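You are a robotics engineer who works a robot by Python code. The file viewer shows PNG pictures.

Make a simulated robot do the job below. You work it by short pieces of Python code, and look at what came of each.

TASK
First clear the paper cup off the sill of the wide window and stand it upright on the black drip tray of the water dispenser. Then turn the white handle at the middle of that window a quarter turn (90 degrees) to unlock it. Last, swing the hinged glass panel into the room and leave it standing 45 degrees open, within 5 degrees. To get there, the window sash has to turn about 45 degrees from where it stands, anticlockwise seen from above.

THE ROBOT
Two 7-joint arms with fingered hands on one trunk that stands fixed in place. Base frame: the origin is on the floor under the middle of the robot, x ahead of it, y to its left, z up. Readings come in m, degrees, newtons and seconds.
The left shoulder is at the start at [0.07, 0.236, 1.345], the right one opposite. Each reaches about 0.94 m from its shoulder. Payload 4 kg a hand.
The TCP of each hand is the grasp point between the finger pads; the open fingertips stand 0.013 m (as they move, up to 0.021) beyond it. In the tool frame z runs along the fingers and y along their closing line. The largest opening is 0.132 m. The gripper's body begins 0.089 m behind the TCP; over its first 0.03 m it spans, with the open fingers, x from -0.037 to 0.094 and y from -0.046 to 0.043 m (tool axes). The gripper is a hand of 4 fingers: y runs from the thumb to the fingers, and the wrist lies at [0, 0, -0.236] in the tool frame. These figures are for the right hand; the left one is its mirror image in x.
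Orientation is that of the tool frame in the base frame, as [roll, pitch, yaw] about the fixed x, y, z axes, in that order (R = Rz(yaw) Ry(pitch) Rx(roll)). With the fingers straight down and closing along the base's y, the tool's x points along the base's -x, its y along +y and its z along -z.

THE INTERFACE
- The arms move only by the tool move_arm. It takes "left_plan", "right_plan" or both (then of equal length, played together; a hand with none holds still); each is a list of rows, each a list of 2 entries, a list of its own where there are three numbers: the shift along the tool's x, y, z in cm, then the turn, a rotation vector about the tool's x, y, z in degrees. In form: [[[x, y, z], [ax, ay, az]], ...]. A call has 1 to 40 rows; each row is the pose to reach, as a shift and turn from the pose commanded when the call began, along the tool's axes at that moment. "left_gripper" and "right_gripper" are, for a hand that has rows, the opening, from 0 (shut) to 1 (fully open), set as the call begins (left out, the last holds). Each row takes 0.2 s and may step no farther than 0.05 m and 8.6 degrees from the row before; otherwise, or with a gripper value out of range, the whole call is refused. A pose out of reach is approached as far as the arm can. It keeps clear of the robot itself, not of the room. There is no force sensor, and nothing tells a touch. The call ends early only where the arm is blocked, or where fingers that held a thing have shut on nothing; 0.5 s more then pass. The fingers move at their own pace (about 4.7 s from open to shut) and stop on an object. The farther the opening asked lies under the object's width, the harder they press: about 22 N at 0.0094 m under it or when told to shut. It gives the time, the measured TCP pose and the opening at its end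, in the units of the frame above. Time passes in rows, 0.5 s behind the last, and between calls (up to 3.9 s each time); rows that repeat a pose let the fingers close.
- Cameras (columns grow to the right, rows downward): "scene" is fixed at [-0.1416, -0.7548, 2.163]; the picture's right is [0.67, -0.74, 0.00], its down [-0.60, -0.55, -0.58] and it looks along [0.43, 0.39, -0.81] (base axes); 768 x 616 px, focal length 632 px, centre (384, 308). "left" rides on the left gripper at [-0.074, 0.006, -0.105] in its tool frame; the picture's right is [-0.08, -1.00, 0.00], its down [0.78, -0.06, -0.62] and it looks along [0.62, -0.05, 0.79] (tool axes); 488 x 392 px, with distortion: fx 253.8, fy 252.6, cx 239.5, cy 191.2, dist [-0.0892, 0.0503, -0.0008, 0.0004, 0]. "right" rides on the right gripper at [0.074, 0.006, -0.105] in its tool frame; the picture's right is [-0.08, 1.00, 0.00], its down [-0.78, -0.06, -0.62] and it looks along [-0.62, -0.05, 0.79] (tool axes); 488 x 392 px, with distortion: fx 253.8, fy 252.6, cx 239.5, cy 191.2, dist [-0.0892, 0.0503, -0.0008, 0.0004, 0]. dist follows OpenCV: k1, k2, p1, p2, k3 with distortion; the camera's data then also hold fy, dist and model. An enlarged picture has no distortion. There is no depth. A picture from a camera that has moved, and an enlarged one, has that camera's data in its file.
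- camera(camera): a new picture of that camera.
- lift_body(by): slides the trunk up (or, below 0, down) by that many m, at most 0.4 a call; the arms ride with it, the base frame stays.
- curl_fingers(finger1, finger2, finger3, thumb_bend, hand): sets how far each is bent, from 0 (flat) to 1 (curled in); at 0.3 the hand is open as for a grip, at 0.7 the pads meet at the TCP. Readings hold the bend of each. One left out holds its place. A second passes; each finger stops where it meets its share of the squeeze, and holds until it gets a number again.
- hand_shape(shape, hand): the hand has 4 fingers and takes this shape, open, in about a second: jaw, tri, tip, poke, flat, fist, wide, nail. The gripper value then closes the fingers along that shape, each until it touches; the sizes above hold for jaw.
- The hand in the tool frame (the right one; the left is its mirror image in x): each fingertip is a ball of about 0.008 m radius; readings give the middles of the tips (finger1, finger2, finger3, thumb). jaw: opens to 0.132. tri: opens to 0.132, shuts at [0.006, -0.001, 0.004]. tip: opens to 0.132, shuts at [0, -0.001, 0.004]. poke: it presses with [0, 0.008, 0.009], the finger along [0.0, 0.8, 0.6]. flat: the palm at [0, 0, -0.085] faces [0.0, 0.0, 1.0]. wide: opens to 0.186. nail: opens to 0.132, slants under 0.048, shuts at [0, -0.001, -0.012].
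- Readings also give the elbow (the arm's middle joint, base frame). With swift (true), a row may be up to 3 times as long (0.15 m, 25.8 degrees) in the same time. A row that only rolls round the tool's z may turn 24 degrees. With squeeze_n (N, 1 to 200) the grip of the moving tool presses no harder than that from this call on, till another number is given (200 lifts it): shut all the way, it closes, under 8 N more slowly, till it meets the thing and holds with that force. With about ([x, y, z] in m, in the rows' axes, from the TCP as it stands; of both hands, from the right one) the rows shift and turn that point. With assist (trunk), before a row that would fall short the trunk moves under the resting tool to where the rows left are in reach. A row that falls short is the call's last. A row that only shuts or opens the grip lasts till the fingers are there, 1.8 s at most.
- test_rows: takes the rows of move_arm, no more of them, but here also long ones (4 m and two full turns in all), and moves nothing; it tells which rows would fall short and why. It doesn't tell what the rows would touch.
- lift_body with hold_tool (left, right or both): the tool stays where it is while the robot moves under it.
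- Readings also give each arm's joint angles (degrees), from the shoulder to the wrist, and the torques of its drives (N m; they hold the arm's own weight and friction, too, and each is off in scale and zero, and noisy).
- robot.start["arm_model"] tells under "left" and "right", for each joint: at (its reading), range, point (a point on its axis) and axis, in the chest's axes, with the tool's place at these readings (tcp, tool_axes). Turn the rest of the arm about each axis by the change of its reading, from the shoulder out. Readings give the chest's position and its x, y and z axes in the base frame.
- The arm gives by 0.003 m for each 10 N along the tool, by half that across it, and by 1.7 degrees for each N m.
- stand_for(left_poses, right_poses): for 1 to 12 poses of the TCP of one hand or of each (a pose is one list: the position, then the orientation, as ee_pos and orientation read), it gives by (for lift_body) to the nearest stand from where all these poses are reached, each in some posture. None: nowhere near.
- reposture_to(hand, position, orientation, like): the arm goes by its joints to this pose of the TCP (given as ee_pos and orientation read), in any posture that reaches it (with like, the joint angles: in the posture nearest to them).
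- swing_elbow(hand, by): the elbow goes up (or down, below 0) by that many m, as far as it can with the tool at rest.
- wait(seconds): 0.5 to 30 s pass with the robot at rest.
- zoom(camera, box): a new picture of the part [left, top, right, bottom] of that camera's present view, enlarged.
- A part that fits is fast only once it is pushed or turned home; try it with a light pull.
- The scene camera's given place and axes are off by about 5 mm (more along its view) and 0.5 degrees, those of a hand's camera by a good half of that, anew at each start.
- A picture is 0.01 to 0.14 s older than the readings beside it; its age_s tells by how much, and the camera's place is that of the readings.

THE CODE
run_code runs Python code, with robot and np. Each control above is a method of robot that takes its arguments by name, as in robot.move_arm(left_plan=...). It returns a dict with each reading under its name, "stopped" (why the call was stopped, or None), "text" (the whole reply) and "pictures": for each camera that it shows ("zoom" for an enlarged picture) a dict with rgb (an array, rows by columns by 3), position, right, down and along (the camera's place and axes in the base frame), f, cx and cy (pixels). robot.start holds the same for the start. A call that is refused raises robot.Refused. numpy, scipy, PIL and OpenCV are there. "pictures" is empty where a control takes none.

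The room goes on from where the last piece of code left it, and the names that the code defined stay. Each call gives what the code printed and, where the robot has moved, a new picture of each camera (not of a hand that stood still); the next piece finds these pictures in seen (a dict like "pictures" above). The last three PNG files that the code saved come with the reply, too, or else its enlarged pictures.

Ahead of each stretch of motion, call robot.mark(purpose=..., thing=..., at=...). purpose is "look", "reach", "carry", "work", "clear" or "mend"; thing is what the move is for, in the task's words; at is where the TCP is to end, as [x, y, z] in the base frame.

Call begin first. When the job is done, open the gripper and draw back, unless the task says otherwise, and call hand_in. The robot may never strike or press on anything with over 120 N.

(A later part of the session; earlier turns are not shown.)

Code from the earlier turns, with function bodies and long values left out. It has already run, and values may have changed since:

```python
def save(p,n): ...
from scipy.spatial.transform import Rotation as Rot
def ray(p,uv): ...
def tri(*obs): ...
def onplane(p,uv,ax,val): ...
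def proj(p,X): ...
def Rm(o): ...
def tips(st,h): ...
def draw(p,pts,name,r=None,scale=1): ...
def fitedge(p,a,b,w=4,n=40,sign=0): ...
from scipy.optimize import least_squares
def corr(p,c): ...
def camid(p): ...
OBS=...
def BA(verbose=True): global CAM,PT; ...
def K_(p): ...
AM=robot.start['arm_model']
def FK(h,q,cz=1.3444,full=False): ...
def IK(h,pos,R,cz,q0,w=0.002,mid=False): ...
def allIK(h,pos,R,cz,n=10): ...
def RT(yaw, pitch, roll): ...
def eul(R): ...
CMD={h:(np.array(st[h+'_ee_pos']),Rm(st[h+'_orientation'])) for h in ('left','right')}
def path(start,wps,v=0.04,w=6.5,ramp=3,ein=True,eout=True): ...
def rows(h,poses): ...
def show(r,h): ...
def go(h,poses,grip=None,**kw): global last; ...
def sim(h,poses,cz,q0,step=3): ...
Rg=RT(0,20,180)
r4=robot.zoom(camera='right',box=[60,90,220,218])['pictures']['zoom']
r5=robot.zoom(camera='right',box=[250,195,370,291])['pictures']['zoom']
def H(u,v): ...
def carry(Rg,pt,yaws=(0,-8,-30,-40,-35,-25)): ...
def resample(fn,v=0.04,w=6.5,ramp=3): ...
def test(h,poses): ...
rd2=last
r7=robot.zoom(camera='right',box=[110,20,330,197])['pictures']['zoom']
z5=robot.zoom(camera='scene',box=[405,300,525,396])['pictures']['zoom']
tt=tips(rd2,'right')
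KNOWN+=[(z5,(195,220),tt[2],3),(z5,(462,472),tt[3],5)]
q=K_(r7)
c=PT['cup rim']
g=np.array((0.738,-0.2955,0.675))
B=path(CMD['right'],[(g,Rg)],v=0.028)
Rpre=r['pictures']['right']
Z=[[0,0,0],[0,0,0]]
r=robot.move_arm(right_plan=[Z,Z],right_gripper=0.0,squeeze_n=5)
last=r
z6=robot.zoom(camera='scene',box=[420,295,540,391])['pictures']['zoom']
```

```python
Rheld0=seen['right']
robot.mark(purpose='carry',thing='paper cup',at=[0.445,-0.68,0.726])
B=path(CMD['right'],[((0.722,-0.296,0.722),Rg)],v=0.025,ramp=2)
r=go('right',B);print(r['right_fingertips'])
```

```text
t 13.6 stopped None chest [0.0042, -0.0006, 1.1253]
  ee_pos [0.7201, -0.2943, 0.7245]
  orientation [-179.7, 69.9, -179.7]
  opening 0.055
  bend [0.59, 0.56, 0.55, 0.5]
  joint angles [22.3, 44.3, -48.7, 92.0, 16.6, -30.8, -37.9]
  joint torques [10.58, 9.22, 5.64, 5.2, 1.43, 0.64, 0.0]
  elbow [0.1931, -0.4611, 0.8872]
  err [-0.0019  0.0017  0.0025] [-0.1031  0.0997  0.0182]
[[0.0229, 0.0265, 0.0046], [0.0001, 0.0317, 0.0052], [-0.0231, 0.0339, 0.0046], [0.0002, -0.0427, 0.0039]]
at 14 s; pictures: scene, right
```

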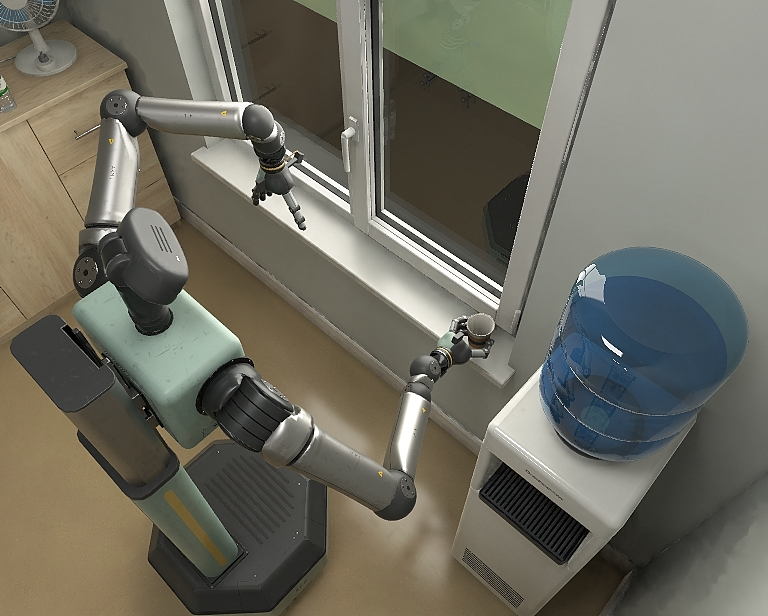

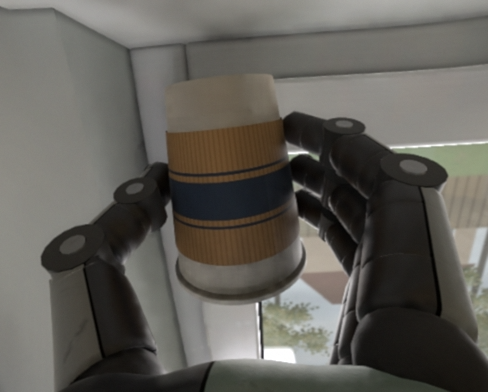

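```python
print('tray back',onplane(K_(r4),H(600,488),2,0.675))
for x in (0.44,0.47,0.5): print('tap',onplane(K_(r4),H(560,585),0,x),onplane(K_(r4),H(627,557),0,x+0.02))
W=[(0.52,-0.325,0.742),(0.345,-0.42,0.745),(0.292,-0.53,0.745),(0.335,-0.63,0.745)]
ok=None
for yw in [(-15,-42,-48,-30),(-18,-50,-58,-35),(-20,-60,-70,-40)]:
    C=path(CMD['right'],[(p,RT(y,20,180)) for p,y in zip(W,yw)],v=0.035)
    t=test('right',C+[(np.array((0.447,-0.68,0.74)),RT(-25,20,180)),(np.array((0.447,-0.68,0.722)),RT(-25,20,180))]);print(yw,len(C),t)
    if t.startswith('every') and ok is None: ok=C
def dbox(X): return np.hypot(np.maximum(0.39-X[0],0),np.maximum(X[1]+0.52,0))
if ok:
    cl=min(dbox(p+R@np.array(o)) for p,R in ok for o in [(0,-0.07,-0.03),(0,0.07,-0.03),(0,0,0.05),(0.09,0,-0.09)]);print('clear',cl)
    if cl>0.005: r=go('right',ok);print(r['right_fingertips'])
```

```text
tray back [ 0.5034 -0.6656  0.675 ]
tap [ 0.44   -0.6183  0.8268] [ 0.46   -0.6153  0.786 ]
tap [ 0.47   -0.6395  0.7845] [ 0.49   -0.6345  0.7422]
tap [ 0.5    -0.6608  0.7422] [ 0.52   -0.6537  0.6985]
(-15, -42, -48, -30) 21 every row is in reach
(-18, -50, -58, -35) 21 every row is in reach
(-20, -60, -70, -40) 23 every row is in reach
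clear 0.014310115932531287
t 18.3 stopped None chest [0.0021, -0.0022, 1.124]
  ee_pos [0.3339, -0.6296, 0.7487]
  orientation [-179.9, 70.0, 149.9]
  opening 0.0554
  bend [0.59, 0.56, 0.55, 0.5]
  joint angles [-65.5, 33.9, 30.4, 118.4, 17.8, -13.5, -36.3]
  joint torques [-4.02, 6.26, 5.55, 4.94, 1.43, 0.67, 0.09]
  elbow [-0.1726, -0.4414, 0.982]
  err [-0.0011  0.0004  0.0037] [-0.0296  0.0171 -0.194 ]
[[0.0229, 0.0265, 0.0046], [0.0001, 0.0317, 0.0052], [-0.0231, 0.0339, 0.0046], [0.0002, -0.0427, 0.0039]]
at 18 s; pictures: scene, right
```

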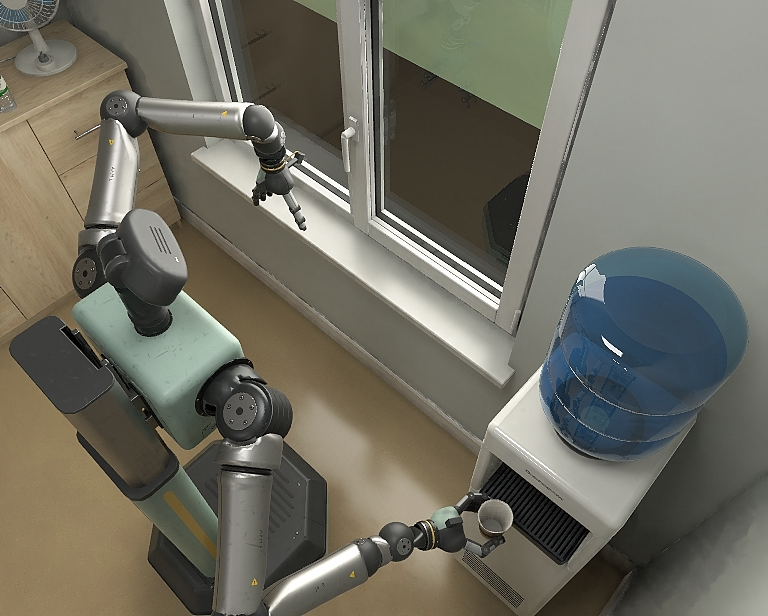

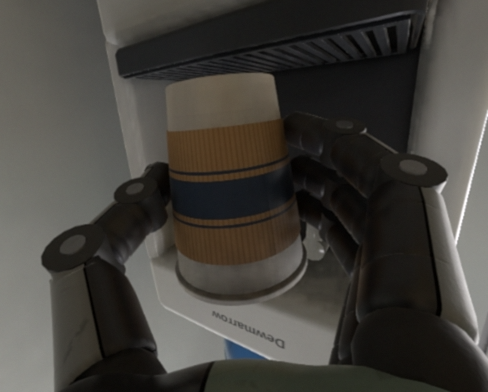

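```python
R3=seen['right'];rd3=last
def bright(p,g=0.6):
    q=dict(p);q['rgb']=(255*(p['rgb']/255.)**g).astype(np.uint8);return q
r8=robot.zoom(camera='right',box=[250,150,400,270])['pictures']['zoom']; draw(bright(r8),[],'a.png',scale=2)
r9=robot.zoom(camera='right',box=[90,0,450,290])['pictures']['zoom']; draw(bright(K_(r9)),[PT['tray L'],PT['tray R'],(0.503,-0.6,0.675),(0.503,-0.65,0.675),(0.393,-0.6,0.675),(0.393,-0.65,0.675),(0.393,-0.7,0.675)],'b.png',scale=2)
z7=robot.zoom(camera='scene',box=[440,465,570,569])['pictures']['zoom']; save(bright(z7,0.8),'c.png')
for x in (0.44,0.45,0.46,0.47): X=onplane(K_(r4),H(560,585),0,x);print(X,proj(K_(r8),X)*2)
```

```text
[ 0.44   -0.6183  0.8268] [421.4662 546.0675]
[ 0.45   -0.6254  0.8127] [394.7022 422.9114]
[ 0.46   -0.6325  0.7986] [369.5304 307.0818]
[ 0.47   -0.6395  0.7845] [345.8128 197.9438]
at 18 s; pictures: a.png, b.png, c.png
```

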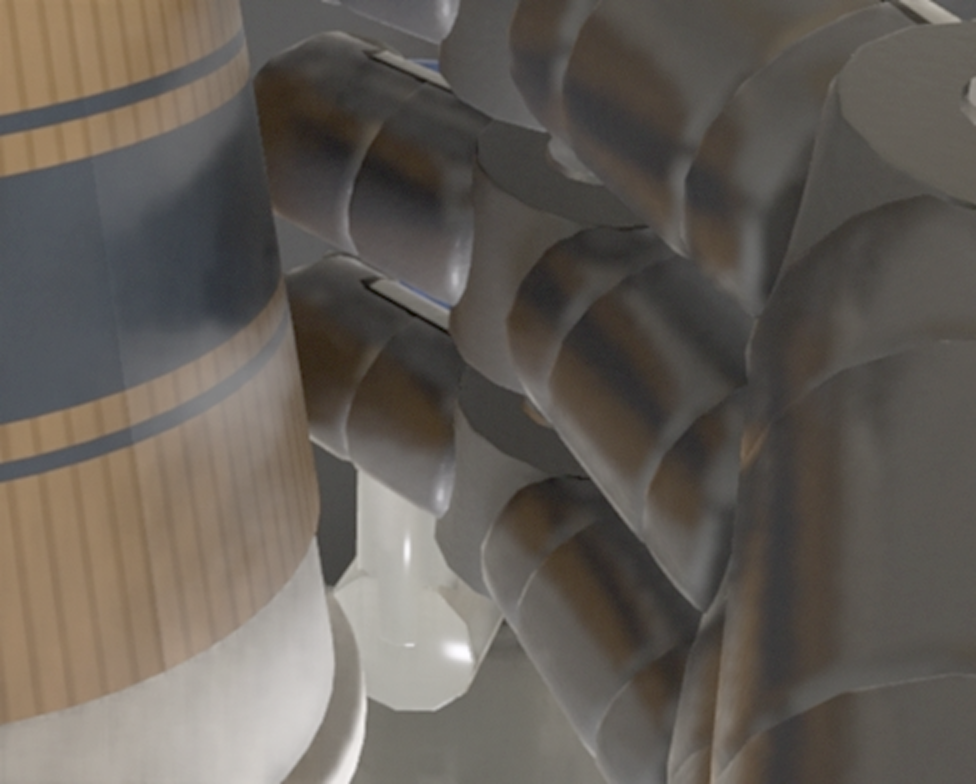

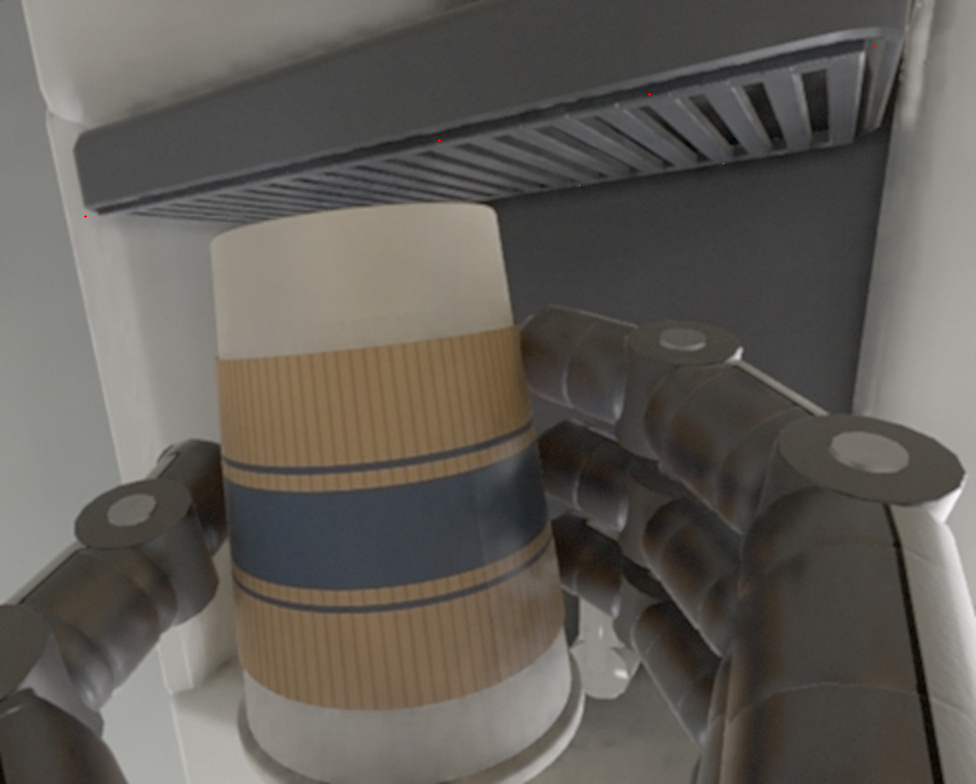

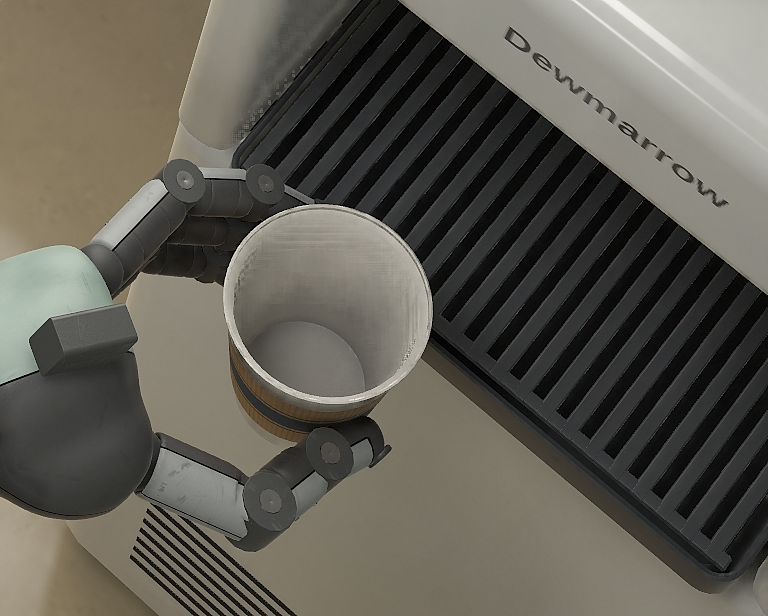

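```python
def circ(c,a,r,n=180):
    a=a/np.linalg.norm(a);u=np.cross(a,[1,0.1,0]);u/=np.linalg.norm(u);v=np.cross(a,u);t=np.linspace(0,2*np.pi,n)
    return c+r*(np.cos(t)[:,None]*u+np.sin(t)[:,None]*v)
def dcurve(p,C,uv):
    U=np.array([proj(p,X) for X in C]);a=U[:-1];d=U[1:]-a;out=[]
    for w in uv:
        t=np.clip(((np.array(w)-a)*d).sum(1)/(d*d).sum(1),0,1);out.append(np.linalg.norm(a+t[:,None]*d-w,axis=1).min())
    return np.array(out)
k9,k7,k3=K_(r9),K_(z7),K_(R3)
def fc(x):
    a=np.array([x[3],x[4],1]);a/=np.linalg.norm(a)
    return np.concatenate([dcurve(k9,circ(x[:3],a,0.0256),[H(*u) for u in [(211,243),(250,224),(300,213),(354,207),(420,203),(470,203),(497,210)]]),
      dcurve(k7,circ(x[:3]+a*0.0912,a,0.0385),[(223,295),(433,312),(325,204),(330,408)])/3,
      dcurve(k3,circ(x[:3]+a*0.0918,a,0.0385),[(175.5,266),(306,252),(240,303.5)])])
s=least_squares(fc,[0.335,-0.636,0.70,0,0],x_scale=[.01,.01,.01,.1,.1]);print(s.x,s.fun)
pm=np.array(rd3['right_ee_pos']);Rmm=Rm(rd3['right_orientation'])
ax=np.array([s.x[3],s.x[4],1]);ax/=np.linalg.norm(ax)
cb_t=Rmm.T@(s.x[:3]-pm);ax_t=Rmm.T@ax;print(Rg@cb_t,Rg@ax_t)
off=pm-CMD['right'][0]
for yaw in (0,-5,-10,-15):
    Rp=RT(yaw,20,180);a=Rp@ax_t;w=np.cross(a,[0,0,1]);Rp=Rot.from_rotvec(w).as_matrix()@Rp
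    pp=np.array([0.437,-0.679,0.675])-Rp@cb_t-off
    D=path(CMD['right'],[(pp+[-0.03,0.01,0.017],Rp),(pp+[0,0,0.012],Rp)],v=0.02,w=5)
    print(yaw,pp,len(D),test('right',D+[(pp,Rp),(pp+[-0.11,0.02,0.02],Rp)]))
```

```text
[ 0.3359 -0.6368  0.7002 -0.0227  0.0476] [0.1129 0.0142 0.3383 0.1409 0.1484 0.6381 0.2598 0.884  0.4261 2.4358 0.0981 3.2976 2.5581 0.2596]
[ 0.0054 -0.0051 -0.0485] [-0.0435  0.0291  0.9986]
0 [ 0.4349 -0.6757  0.7201] 10 every row is in reach
-5 [ 0.4352 -0.6754  0.7201] 9 every row is in reach
-10 [ 0.4356 -0.6752  0.7201] 8 every row is in reach
-15 [ 0.4359 -0.675   0.7201] 8 every row is in reach
at 18 s; pictures: scene
```

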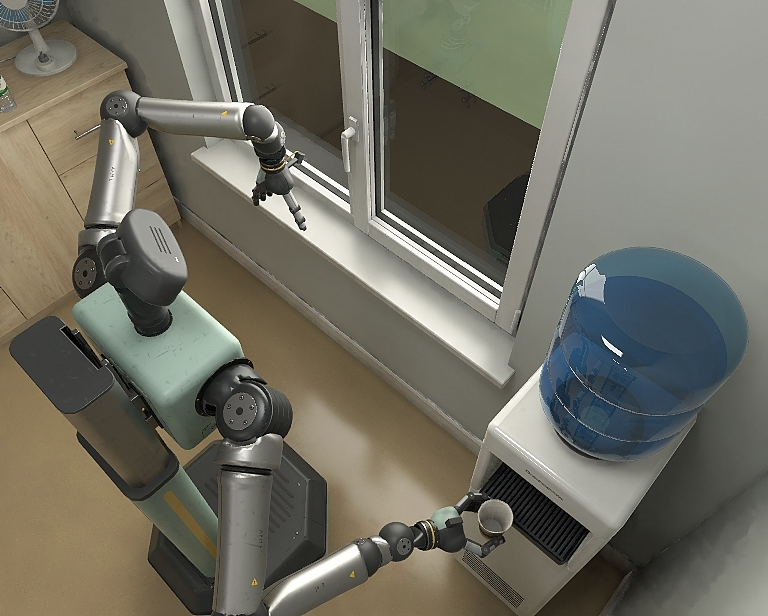

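```python
Rp=RT(-8,20,180);a=Rp@ax_t;Rp=Rot.from_rotvec(np.cross(a,[0,0,1])).as_matrix()@Rp
pp=np.array([0.436,-0.679,0.6755])-Rp@cb_t-off
robot.mark(purpose='carry',thing='paper cup',at=pp.tolist())
D=path(CMD['right'],[(pp+[-0.04,0.008,0.020],Rp),(pp+[-0.004,0,0.012],Rp),(pp,Rp)],v=0.016,w=4.5,ramp=4)
print(np.array([d[0] for d in D]))
t=test('right',D);print(t)
if t.startswith('every'):
    r=go('right',D);print(r['right_fingertips'])
    r10=robot.zoom(camera='right',box=[130,10,320,163])['pictures']['zoom']; draw(bright(r10),[],'a.png',scale=2)
    z8=robot.zoom(camera='scene',box=[460,450,590,554])['pictures']['zoom']; save(bright(z8,0.8),'b.png')
```

```text
[[ 0.3372 -0.632   0.7446]
 [ 0.3416 -0.6359  0.7439]
 [ 0.3483 -0.6417  0.7429]
 [ 0.358  -0.6492  0.7417]
 [ 0.3689 -0.6561  0.7409]
 [ 0.3814 -0.6624  0.7405]
 [ 0.3952 -0.6675  0.7406]
 [ 0.4093 -0.6713  0.7408]
 [ 0.4233 -0.6742  0.7383]
 [ 0.4313 -0.6753  0.7311]
 [ 0.4336 -0.6753  0.7242]
 [ 0.4344 -0.6753  0.7206]]
every row is in reach
t 21.1 stopped None chest [0.0022, -0.002, 1.1229]
  ee_pos [0.4339, -0.6738, 0.7237]
  orientation [176.0, 67.3, 168.1]
  opening 0.0545
  bend [0.58, 0.56, 0.55, 0.51]
  joint angles [-45.6, 44.2, 36.8, 91.9, -15.5, 9.4, -37.3]
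  joint torques [-0.83, 12.98, 5.93, 4.0, 1.0, 0.48, 0.06]
  elbow [-0.0818, -0.4927, 0.9427]
  err [-0.0005  0.0015  0.0031] [-0.1017  0.1732 -0.1683]
[[0.0229, 0.0265, 0.0046], [0.0001, 0.0317, 0.0052], [-0.0232, 0.0316, 0.0053], [0.0006, -0.0417, 0.0036]]
at 21 s; pictures: scene, right, a.png, b.png
```

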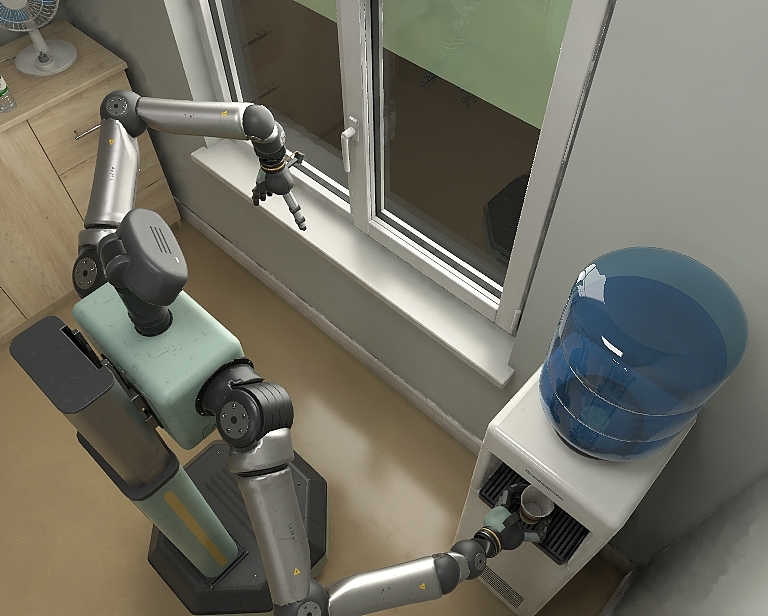

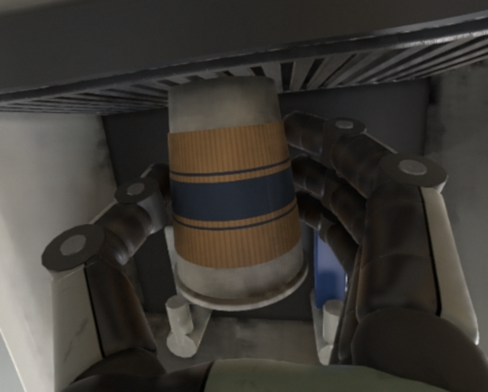

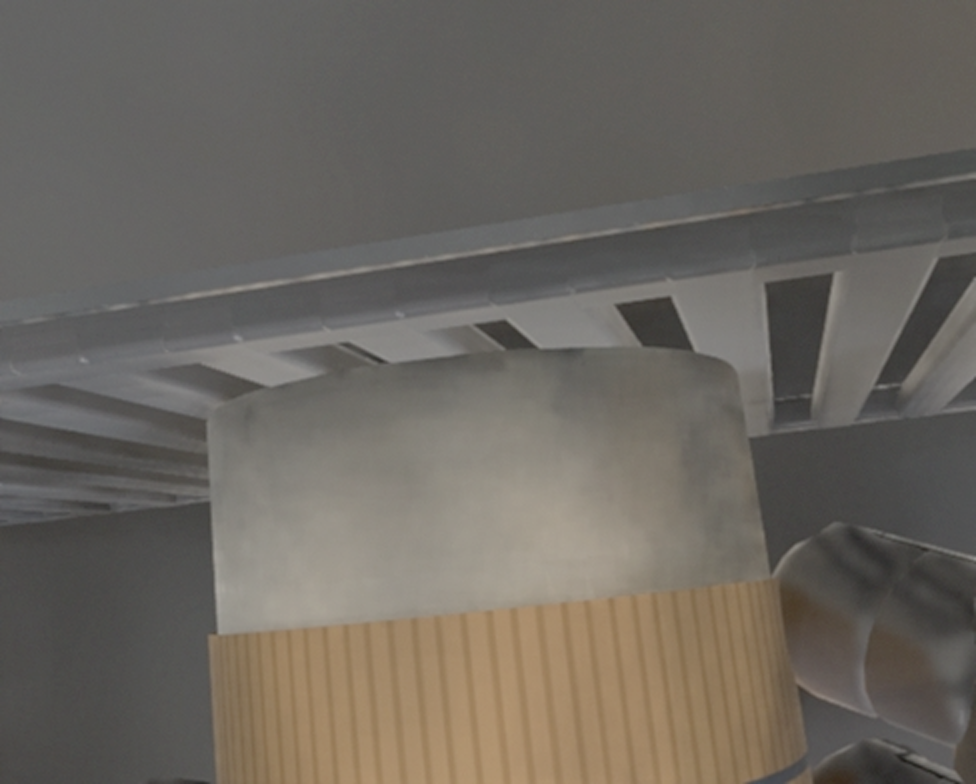

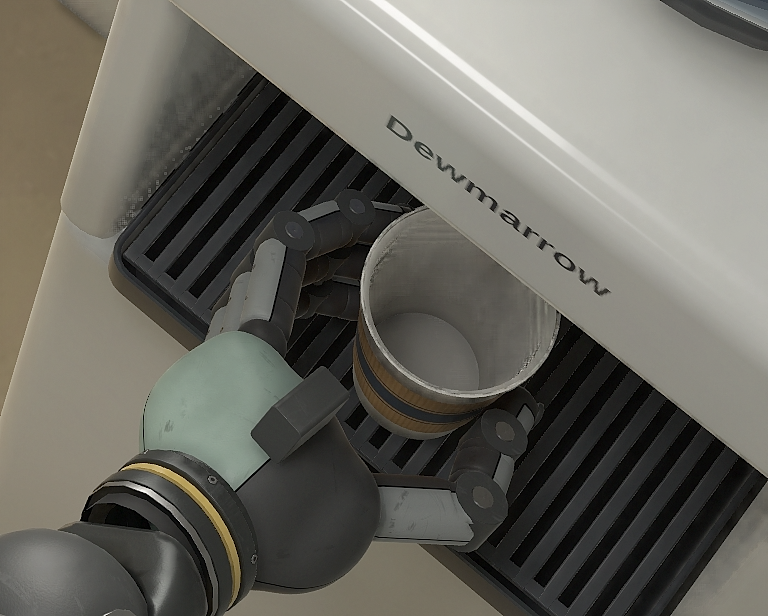

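```python
pb=pp+np.array([-0.115,0.016,0.025])
robot.mark(purpose='clear',thing='paper cup',at=pb.tolist())
r=robot.move_arm(right_plan=[Z],right_gripper=0.8);last=r;show(r,'right');print(r['right_fingertips'])
if r['right_opening']>0.095:
    D=path(CMD['right'],[(pb,Rp)],v=0.03)
    t=test('right',D);print(t)
    if t.startswith('every'): r=go('right',D)
z8=robot.zoom(camera='scene',box=[460,450,590,554])['pictures']['zoom']; save(bright(z8,0.8),'b.png')
```

```text
t 23.0 stopped None chest [0.0023, -0.0021, 1.1229]
  ee_pos [0.4338, -0.6737, 0.7234]
  orientation [175.8, 67.3, 168.1]
  opening 0.1057
  bend [0.38, 0.39, 0.38, 0.38]
  joint angles [-45.6, 44.2, 36.8, 91.9, -15.5, 9.3, -37.3]
  joint torques [-0.39, 13.95, 6.37, 4.0, 1.34, 0.7, 0.07]
  elbow [-0.0818, -0.4927, 0.9427]
  err [-0.0006  0.0016  0.0028] [-0.0264  0.1572  0.0163]
[[0.0231, 0.0615, 0.0055], [0.0007, 0.0601, 0.0061], [-0.0226, 0.0603, 0.0052], [0.0, -0.0643, 0.0035]]
every row is in reach
t 24.6 stopped None chest [0.0016, -0.0012, 1.1248]
  ee_pos [0.3184, -0.66, 0.7487]
  orientation [175.9, 67.2, 168.2]
  opening 0.106
  bend [0.38, 0.38, 0.38, 0.38]
  joint angles [-54.0, 27.2, 55.1, 101.9, -31.0, 13.8, -45.0]
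  joint torques [-4.31, 10.52, 5.85, 4.06, 1.17, 0.93, 0.05]
  elbow [-0.1579, -0.4161, 0.9373]
  err [-0.001  -0.0007  0.0031] [-0.0437  0.263   0.0241]
at 25 s; pictures: scene, right, b.png
```

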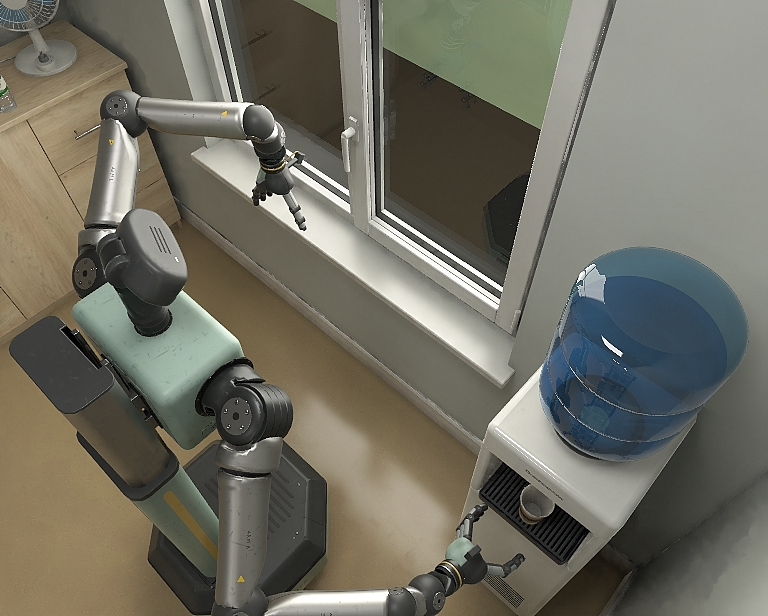

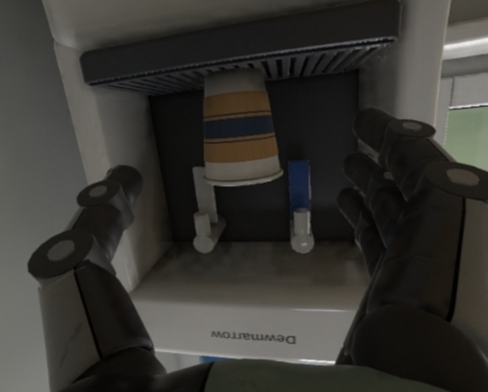

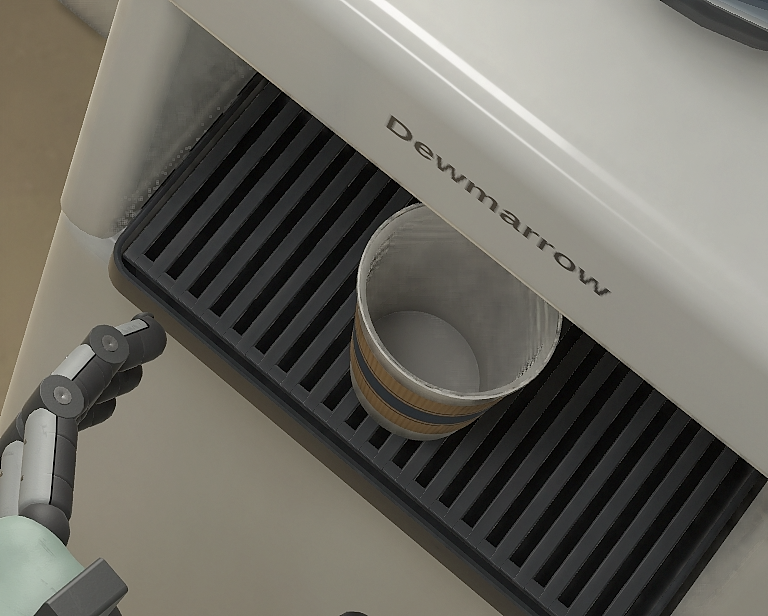

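```python
zh=robot.zoom(camera='scene',box=[310,105,400,177])['pictures']['zoom']; save(zh,'a.png')
zw=robot.zoom(camera='scene',box=[330,180,540,348])['pictures']['zoom']; save(zw,'b.png')
print(zh['f'],zw['f'])
def plane(p,a,b):
    q=K_(p);o,da=ray(q,a);db=ray(q,b)[1];n=np.cross(da,db);return o,n/np.linalg.norm(n)
def xz(*obs):
    A=[];b=[]
    for p,uv in obs:
        o,d=ray(K_(p),uv);n=np.array([d[2],-d[0]]);n/=np.linalg.norm(n);A.append(n);b.append(n@o[[0,2]])
    s=np.linalg.lstsq(np.array(A),np.array(b),rcond=None)[0];return s,np.array(A)@s-b
print('sash bottom edge',xz((r7,H(730,318)),(r5,H(645,412)),(z5,(620,180))))
print('frame/sill',xz((r7,H(730,181)),(r5,H(645,368)),(z5,(690,237))))
print('hinge bot',tri((K_(r7),H(397,492)),(K_(r5),H(332,508)),(K_(z5),(695,180))))
```

```text
5397.7 2313.3
sash bottom edge (array([0.8166, 0.6654]), array([-0.0002,  0.0004, -0.0003]))
frame/sill (array([0.8366, 0.628 ]), array([-0.0001,  0.0003, -0.0002]))
hinge bot (array([ 0.8127, -0.3511,  0.7054]), [0.0003, 0.0001, 0.0003])
at 25 s; pictures: a.png, b.png
```

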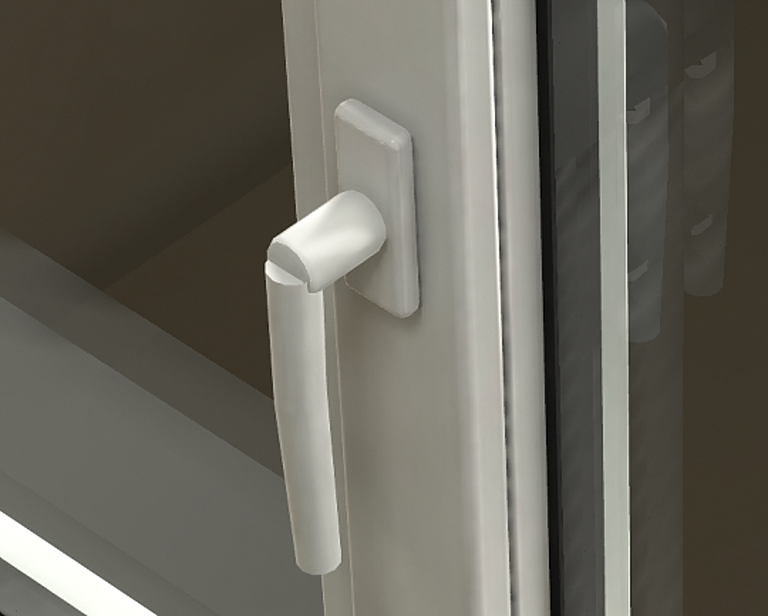

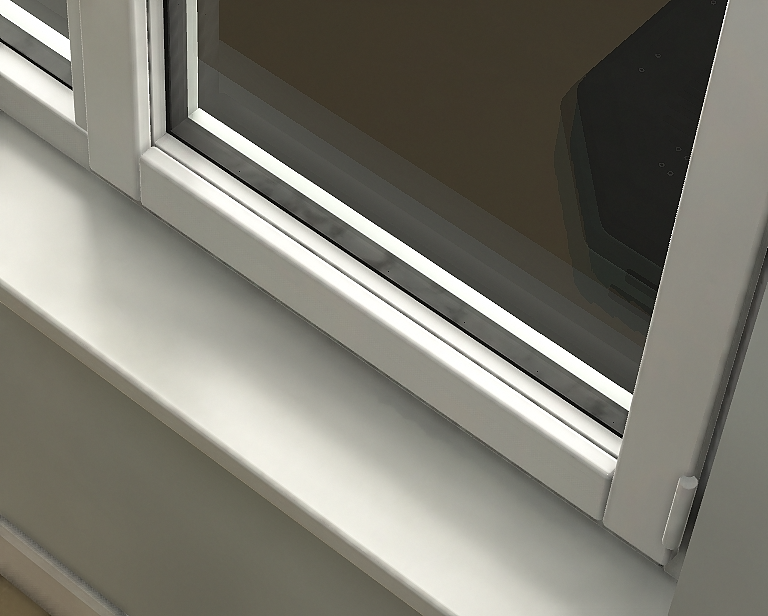

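```python
kw,kh=K_(zw),K_(zh)
for uv in [(92,169),(138,203),(300,313),(450,415),(598,520),(662,566)]: print('bottom edge',onplane(kw,uv,2,0.6654))
xs=0.8155
print('rose front corners',[onplane(kh,uv,0,xs-0.010) for uv in [(335,110),(398,146),(405,318),(346,284)]])
c0=onplane(kh,(362,218),0,xs-0.010);print('axis at rose',c0)
print('neck end',onplane(kh,(289,264),1,c0[1]),onplane(kh,(289,264),2,c0[2]))
print('lever top',onplane(kh,(286,272),1,c0[1]),'mid',onplane(kh,(301,410),1,c0[1]),'end',onplane(kh,(318,562),1,c0[1]))
print('width',46/zh['f']*((c0-[0.045,0,0.06]-kh['position'])@kh['along']))
print('glass',onplane(kw,(168,133),2,onplane(kw,(143,155),0,xs)[2]),onplane(kw,(143,155),0,xs))
print(last['left_ee_pos'],last['left_joint angles'],last['trunk travel left (down, up)'])
```

```text
bottom edge [0.8172 0.265  0.6654]
bottom edge [0.8154 0.2078 0.6654]
bottom edge [0.8173 0.0233 0.6654]
bottom edge [ 0.8188 -0.1361  0.6654]
bottom edge [ 0.8169 -0.2859  0.6654]
bottom edge [ 0.8156 -0.3481  0.6654]
rose front corners [array([0.8055, 0.249 , 1.0997]), array([0.8055, 0.222 , 1.1004]), array([0.8055, 0.2227, 1.0339]), array([0.8055, 0.2489, 1.0329])]
axis at rose [0.8055 0.2397 1.0637]
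neck end [0.7733 0.2397 1.0653] [0.7746 0.2412 1.0637]
lever top [0.7718 0.2397 1.0631] mid [0.7739 0.2397 1.007 ] end [0.7766 0.2397 0.9413]
width 0.014622434431451975
glass [0.8482 0.2014 0.7312] [0.8155 0.1996 0.7312]
[0.5207, 0.2183, 0.9923] [130.1, 36.0, -115.7, 101.3, -83.9, 30.9, -120.3] [-0.604, 0.336]
at 25 s; pictures: none, as the robot has not moved
```

```python
CMD['left']=(np.array([0.5203,0.2178,0.9922]),Rm([179.9,0,-180]))
HX=np.array([0.771,0.2375,1.066]);HG=np.array([0.812,-0.3513,0])
def Rx(a): return Rot.from_euler('x',a,degrees=True).as_matrix()
def Rz(a): return Rot.from_euler('z',a,degrees=True).as_matrix()
def hp(G,th,al):
    p,R=G;p=HX+Rx(-th)@(p-HX);R=Rx(-th)@R
    return HG+Rz(al)@(p-HG),Rz(al)@R
czn=1.125
def seq(psi,beta,roll,d=0.08):
    G=(HX+[0,0,-d],RT(psi,beta,roll))
    return [(G[0]-G[1][:,2]*0.11,G[1]),G]+[hp(G,t,0) for t in (30,60,90)]+[hp(G,90,a) for a in (15,25,35,42,48)]
for roll in (180,0):
 for psi,beta in [(0,0),(30,0),(45,0),(0,20),(30,20),(45,20),(0,35),(30,35)]:
  for cz in (1.15,1.28,1.40):
    Q=[(p+[0,0,czn-cz],R) for p,R in seq(psi,beta,roll)]
    try: print(roll,psi,beta,cz,test('left',Q).replace('left hand would fall short: ',''))
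    except robot.Refused as e: print(e)
```

```text
180 0 0 1.15 row 1, 2, 7, 8, 9, 10 (row 1: joint 3, 7 at its end (1 is at the shoulder); short by 0.018 m and 12.0 
180 0 0 1.28 row 1, 2, 3, 6, 7, 8, 9, 10 (row 1: joint 3, 7 at its end (1 is at the shoulder); short by 0.045 m and
180 0 0 1.4 row 1, 2, 7, 8, 9, 10 (row 1: joint 3, 7 at its end (1 is at the shoulder); short by 0.085 m and 24.0 
180 30 0 1.15 row 1, 2, 8, 9, 10 (row 1: joint 3, 5 at its end (1 is at the shoulder); short by 0.023 m and 15.0 deg
180 30 0 1.28 row 1, 2, 8, 9, 10 (row 1: joint 3, 5 at its end (1 is at the shoulder); short by 0.05 m and 21.0 degr
180 30 0 1.4 row 1, 2, 8, 9, 10 (row 1: joint 3, 5 at its end (1 is at the shoulder); short by 0.083 m and 24.0 deg
180 45 0 1.15 row 1, 2, 3, 9, 10 (row 1: joint 3, 5 at its end (1 is at the shoulder); short by 0.03 m and 17.0 degr
180 45 0 1.28 row 1, 2, 3, 9, 10 (row 1: joint 3, 5 at its end (1 is at the shoulder); short by 0.058 m and 24.0 deg
180 45 0 1.4 row 1, 2, 9, 10 (row 1: joint 3, 5 at its end (1 is at the shoulder); short by 0.092 m and 28.0 degree
180 0 20 1.15 row 7, 8, 9, 10 (row 7: joint 5, 7 at its end (1 is at the shoulder); short by 0.075 m and 10.0 degree
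180 0 20 1.28 row 7, 8, 9, 10 (row 7: joint 5, 7 at its end (1 is at the shoulder); short by 0.054 m and 7.0 degrees
180 0 20 1.4 row 8, 9, 10 (row 8: joint 5, 7 at its end (1 is at the shoulder); short by 0.089 m and 11.0 degrees; 
180 30 20 1.15 row 9, 10 (row 9: the arm would meet the robot's body; short by 0.03 m and 3.0 degrees; no clear postu
180 30 20 1.28 row 8, 9, 10 (row 8: the arm would meet the robot's body; short by 0.038 m and 4.0 degrees; the last p
180 30 20 1.4 row 9, 10 (row 9: joint 6 at its end (1 is at the shoulder); short by 0.049 m and 6.0 degrees; the las
180 45 20 1.15 row 10 (row 10: the arm would meet the robot's body; short by 0.027 m and 3.0 degrees; no clear postur
180 45 20 1.28 row 9, 10 (row 9: the arm would meet the robot's body; short by 0.009 m and 1.0 degrees; the last pose
180 45 20 1.4 row 9, 10 (row 9: the arm would meet the robot's body; short by 0.033 m and 4.0 degrees; the last pose
180 0 35 1.15 row 7, 8, 9, 10 (row 7: joint 5, 7 at its end (1 is at the shoulder); short by 0.016 m and 2.0 degrees
180 0 35 1.28 row 8, 9, 10 (row 8: joint 5, 7 at its end (1 is at the shoulder); short by 0.086 m and 11.0 degrees; 
180 0 35 1.4 row 8, 9, 10 (row 8: joint 5, 7 at its end (1 is at the shoulder); short by 0.034 m and 4.0 degrees; n
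180 30 35 1.15 row 8, 9, 10 (row 8: joint 4, 5 at its end (1 is at the shoulder); short by 0.045 m and 5.0 degrees; n
180 30 35 1.28 row 9, 10 (row 9: joint 6 at its end (1 is at the shoulder); short by 0.029 m and 3.0 degrees; the las
180 30 35 1.4 row 8, 9, 10 (row 8: joint 5, 7 at its end (1 is at the shoulder); short by 0.023 m and 3.0 degrees; t
0 0 0 1.15 row 1, 2, 3, 4, 5, 6, 7, 8, 9, 10 (row 1: joint 3, 5 at its end (1 is at the shoulder); short by 0.054
0 0 0 1.28 row 1, 2, 3, 4, 5, 6, 7, 8, 9, 10 (row 1: joint 3, 5 at its end (1 is at the shoulder); short by 0.096
0 0 0 1.4 row 1, 2, 3, 4, 5, 6, 7, 8, 9, 10 (row 1: joint 3, 5 at its end (1 is at the shoulder); short by 0.151
0 30 0 1.15 row 1, 2, 3, 4, 5, 6, 8, 9, 10 (row 1: joint 3, 5 at its end (1 is at the shoulder); short by 0.09 m a
0 30 0 1.28 row 1, 2, 3, 4, 5, 6, 8, 9, 10 (row 1: joint 3, 5 at its end (1 is at the shoulder); short by 0.12 m a
0 30 0 1.4 row 1, 2, 3, 4, 5, 6, 8, 9, 10 (row 1: joint 3, 5 at its end (1 is at the shoulder); short by 0.171 m 
0 45 0 1.15 row 1, 2, 3, 4, 5, 6, 9, 10 (row 1: joint 3, 5 at its end (1 is at the shoulder); short by 0.125 m and
0 45 0 1.28 row 1, 2, 3, 4, 5, 6, 9, 10 (row 1: joint 3, 5 at its end (1 is at the shoulder); short by 0.154 m and
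0 45 0 1.4 row 1, 2, 3, 4, 5, 6, 9, 10 (row 1: joint 3, 5 at its end (1 is at the shoulder); short by 0.206 m and
0 0 20 1.15 row 1, 2, 3, 4, 5, 6, 7, 8, 9, 10 (row 1: joint 3, 7 at its end (1 is at the shoulder); short by 0.07 
0 0 20 1.28 row 1, 2, 3, 4, 5, 6, 7, 8, 9, 10 (row 1: joint 3, 7 at its end (1 is at the shoulder); short by 0.078
0 0 20 1.4 row 1, 2, 3, 4, 5, 6, 7, 8, 9, 10 (row 1: joint 3, 7 at its end (1 is at the shoulder); short by 0.105
0 30 20 1.15 row 1, 2, 3, 4, 5, 6, 9, 10 (row 1: joint 3, 7 at its end (1 is at the shoulder); short by 0.089 m and
0 30 20 1.28 row 1, 2, 3, 4, 5, 6, 8, 9, 10 (row 1: joint 3, 7 at its end (1 is at the shoulder); short by 0.097 m 
0 30 20 1.4 row 1, 2, 3, 4, 5, 6, 8, 9, 10 (row 1: joint 3, 7 at its end (1 is at the shoulder); short by 0.128 m 
0 45 20 1.15 row 1, 2, 3, 4, 5, 6, 10 (row 1: joint 3, 7 at its end (1 is at the shoulder); short by 0.112 m and 85
0 45 20 1.28 row 1, 2, 3, 4, 5, 6, 9, 10 (row 1: joint 3, 7 at its end (1 is at the shoulder); short by 0.122 m and
0 45 20 1.4 row 1, 2, 3, 4, 5, 6, 9, 10 (row 1: joint 3, 7 at its end (1 is at the shoulder); short by 0.155 m and
0 0 35 1.15 row 1, 2, 3, 4, 5, 6, 7, 8, 9, 10 (row 1: joint 3, 7 at its end (1 is at the shoulder); short by 0.095
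0 0 35 1.28 row 1, 2, 3, 4, 5, 6, 7, 8, 9, 10 (row 1: joint 3, 7 at its end (1 is at the shoulder); short by 0.101
0 0 35 1.4 row 1, 2, 3, 4, 5, 6, 7, 8, 9, 10 (row 1: joint 3, 7 at its end (1 is at the shoulder); short by 0.138
0 30 35 1.15 row 1, 2, 3, 4, 5, 6, 7, 8, 9, 10 (row 1: joint 3, 7 at its end (1 is at the shoulder); short by 0.104
0 30 35 1.28 row 1, 2, 3, 4, 5, 6, 7, 8, 9, 10 (row 1: joint 3, 7 at its end (1 is at the shoulder); short by 0.107
0 30 35 1.4 row 1, 2, 3, 4, 5, 6, 7, 8, 9, 10 (row 1: joint 3, 7 at its end (1 is at the shoulder); short by 0.138
at 25 s; pictures: scene
```

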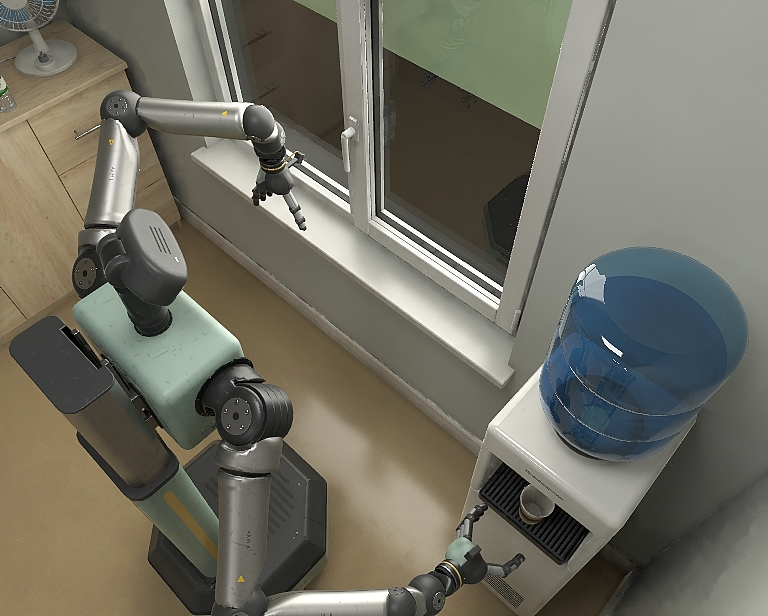

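```python
def margin(h,q):
    rg=np.array(AM[h]['range']);return np.minimum(q-rg[:,0],rg[:,1]-q).min()
for psi,beta in [(20,0),(35,0),(50,0),(35,-15)]:
  for cz in (1.125,1.25,1.35):
    Q=seq(psi,beta,180);sh=np.array([0.07,-0.236,cz])
    print(psi,beta,cz,np.array([np.linalg.norm(p-R[:,2]*0.236-sh) for p,R in Q]).round(2))
    for roll in (180,0):
        Q=seq(psi,beta,roll)
        print('   ',roll,test('right',[(p+[0,0,czn-cz],R) for p,R in Q[6:]]).replace('right hand would fall short: ',''))
for psi,beta in [(50,15),(60,0),(60,15),(45,30),(55,25),(70,0),(70,15)]:
  for cz in (1.125,1.2,1.3):
    Q=[(p+[0,0,czn-cz],R) for p,R in seq(psi,beta,180)]
    print('L',psi,beta,cz,test('left',Q).replace('left hand would fall short: ',''))
```

```text
20 0 1.125 [0.54 0.64 0.61 0.6  0.62 0.47 0.37 0.28 0.22 0.19]
    180 row 1, 2, 3, 4 (row 1: joint 4 at its end (1 is at the shoulder); short by 0.542 m and 68.0 degrees; 
    0 row 1, 2, 3, 4 (row 1: joint 4 at its end (1 is at the shoulder); short by 0.574 m and 55.0 degrees; 
20 0 1.25 [0.58 0.67 0.64 0.62 0.63 0.48 0.39 0.3  0.25 0.22]
    180 row 1, 2, 3, 4 (row 1: the arm would meet the robot's body; short by 0.419 m and 55.0 degrees; the la
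    0 row 1, 2, 3, 4 (row 1: joint 4 at its end (1 is at the shoulder); short by 0.495 m and 50.0 degrees; 
20 0 1.35 [0.63 0.72 0.68 0.65 0.65 0.51 0.42 0.35 0.3  0.28]
    180 row 4 (row 4: joint 4 at its end (1 is at the shoulder); short by 0.01 m and 1.0 degrees; another pos
    0 row 4 (row 4: joint 4 at its end (1 is at the shoulder); short by 0.006 m and 1.0 degrees; another po
35 0 1.125 [0.52 0.63 0.6  0.61 0.65 0.5  0.41 0.32 0.26 0.23]
    180 row 1, 2, 3, 4 (row 1: joint 4 at its end (1 is at the shoulder); short by 0.55 m and 72.0 degrees; t
    0 row 1, 2, 3, 4 (row 1: joint 4 at its end (1 is at the shoulder); short by 0.596 m and 55.0 degrees; 
35 0 1.25 [0.57 0.66 0.63 0.62 0.64 0.5  0.4  0.31 0.26 0.22]
    180 row 1, 2, 3, 4 (row 1: the arm would meet the robot's body; short by 0.451 m and 62.0 degrees; the la
    0 row 1, 2, 3, 4 (row 1: joint 4 at its end (1 is at the shoulder); short by 0.526 m and 50.0 degrees; 
35 0 1.35 [0.62 0.71 0.66 0.64 0.66 0.52 0.43 0.34 0.29 0.26]
    180 row 3, 4 (row 3: the arm would meet the robot's body; short by 0.051 m and 6.0 degrees; the last pose
    0 row 1, 2, 3, 4 (row 1: the arm would meet the robot's body; short by 0.431 m and 42.0 degrees; the la
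50 0 1.125 [0.54 0.64 0.62 0.64 0.69 0.55 0.46 0.37 0.32 0.28]
    180 row 1, 2, 3, 4 (row 1: joint 4, 5 at its end (1 is at the shoulder); short by 0.546 m and 74.0 degree
    0 row 1, 2, 3, 4 (row 1: joint 4 at its end (1 is at the shoulder); short by 0.612 m and 55.0 degrees; 
50 0 1.25 [0.58 0.68 0.64 0.64 0.68 0.54 0.44 0.35 0.29 0.25]
    180 row 1, 2, 3, 4 (row 1: joint 4 at its end (1 is at the shoulder); short by 0.472 m and 67.0 degrees; 
    0 row 1, 2, 3, 4 (row 1: joint 4 at its end (1 is at the shoulder); short by 0.548 m and 52.0 degrees; 
50 0 1.35 [0.64 0.72 0.67 0.65 0.68 0.55 0.45 0.36 0.31 0.27]
    180 row 4 (row 4: joint 4, 5 at its end (1 is at the shoulder); short by 0.011 m and 1.0 degrees; the las
    0 row 1, 4 (row 1: joint 4, 5 at its end (1 is at the shoulder); short by 0.473 m and 45.0 degrees; the
35 -15 1.125 [0.56 0.65 0.6  0.59 0.62 0.49 0.4  0.33 0.29 0.27]
    180 row 1, 2, 3, 4 (row 1: joint 4 at its end (1 is at the shoulder); short by 0.507 m and 68.0 degrees; 
    0 row 1, 2, 3, 4 (row 1: joint 4, 5 at its end (1 is at the shoulder); short by 0.577 m and 57.0 degree
35 -15 1.25 [0.62 0.7  0.64 0.61 0.61 0.48 0.4  0.33 0.29 0.26]
    180 row 1, 4 (row 1: joint 4, 5 at its end (1 is at the shoulder); short by 0.359 m and 50.0 degrees; the
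    0 row 1, 2, 3, 4 (row 1: joint 4, 5 at its end (1 is at the shoulder); short by 0.502 m and 52.0 degree
35 -15 1.35 [0.68 0.75 0.68 0.64 0.63 0.51 0.43 0.36 0.32 0.3 ]
    180 every row is in reach
    0 every row is in reach
L 50 15 1.125 row 1, 2 (row 1: the arm would meet the robot's body; short by 0.012 m and 6.0 degrees; another postur
L 50 15 1.2 row 1, 2, 10 (row 1: joint 3, 5 at its end (1 is at the shoulder); short by 0.016 m and 7.0 degrees; t
L 50 15 1.3 row 1, 2, 10 (row 1: joint 3, 5 at its end (1 is at the shoulder); short by 0.028 m and 10.0 degrees; 
L 60 0 1.125 row 1, 2, 3 (row 1: the arm would meet the robot's body; short by 0.054 m and 27.0 degrees; another po
L 60 0 1.2 row 1, 2, 3, 10 (row 1: joint 3, 5 at its end (1 is at the shoulder); short by 0.058 m and 28.0 degree
L 60 0 1.3 row 1, 2, 3, 10 (row 1: joint 3, 5 at its end (1 is at the shoulder); short by 0.078 m and 31.0 degree
L 60 15 1.125 row 1, 2, 3 (row 1: the arm would meet the robot's body; short by 0.034 m and 15.0 degrees; another po
L 60 15 1.2 row 1, 2, 3 (row 1: joint 3, 5 at its end (1 is at the shoulder); short by 0.033 m and 14.0 degrees; a
L 60 15 1.3 row 1, 2 (row 1: joint 3, 5 at its end (1 is at the shoulder); short by 0.039 m and 16.0 degrees; anot
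L 45 30 1.125 row 10 (row 10: the arm would meet the robot's body; short by 0.036 m and 4.0 degrees; no clear postur
L 45 30 1.2 row 10 (row 10: the arm would meet the robot's body; short by 0.05 m and 6.0 degrees; the last pose is
L 45 30 1.3 row 9, 10 (row 9: the arm would meet the robot's body; short by 0.014 m and 2.0 degrees; the last pose
L 55 25 1.125 every row is in reach
L 55 25 1.2 row 10 (row 10: the arm would meet the robot's body; short by 0.003 m and 0.0 degrees; another posture
L 55 25 1.3 row 1, 10 (row 1: joint 3, 5 at its end (1 is at the shoulder); short by 0.008 m and 3.0 degrees; the 
L 70 0 1.125 row 1, 2, 3, 4, 5 (row 1: the arm would meet the robot's body; short by 0.074 m and 36.0 degrees; anot
L 70 0 1.2 row 1, 2, 3, 4 (row 1: joint 3, 5 at its end (1 is at the shoulder); short by 0.076 m and 35.0 degrees
L 70 0 1.3 row 1, 2, 3, 4 (row 1: joint 3, 5 at its end (1 is at the shoulder); short by 0.098 m and 37.0 degrees
L 70 15 1.125 row 1, 2, 3, 4 (row 1: joint 3, 5 at its end (1 is at the shoulder); short by 0.058 m and 25.0 degrees
L 70 15 1.2 row 1, 2, 3 (row 1: joint 3, 5 at its end (1 is at the shoulder); short by 0.057 m and 24.0 degrees; a
L 70 15 1.3 row 1, 2, 3 (row 1: joint 3, 5 at its end (1 is at the shoulder); short by 0.069 m and 25.0 degrees; a
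at 25 s; pictures: scene
```

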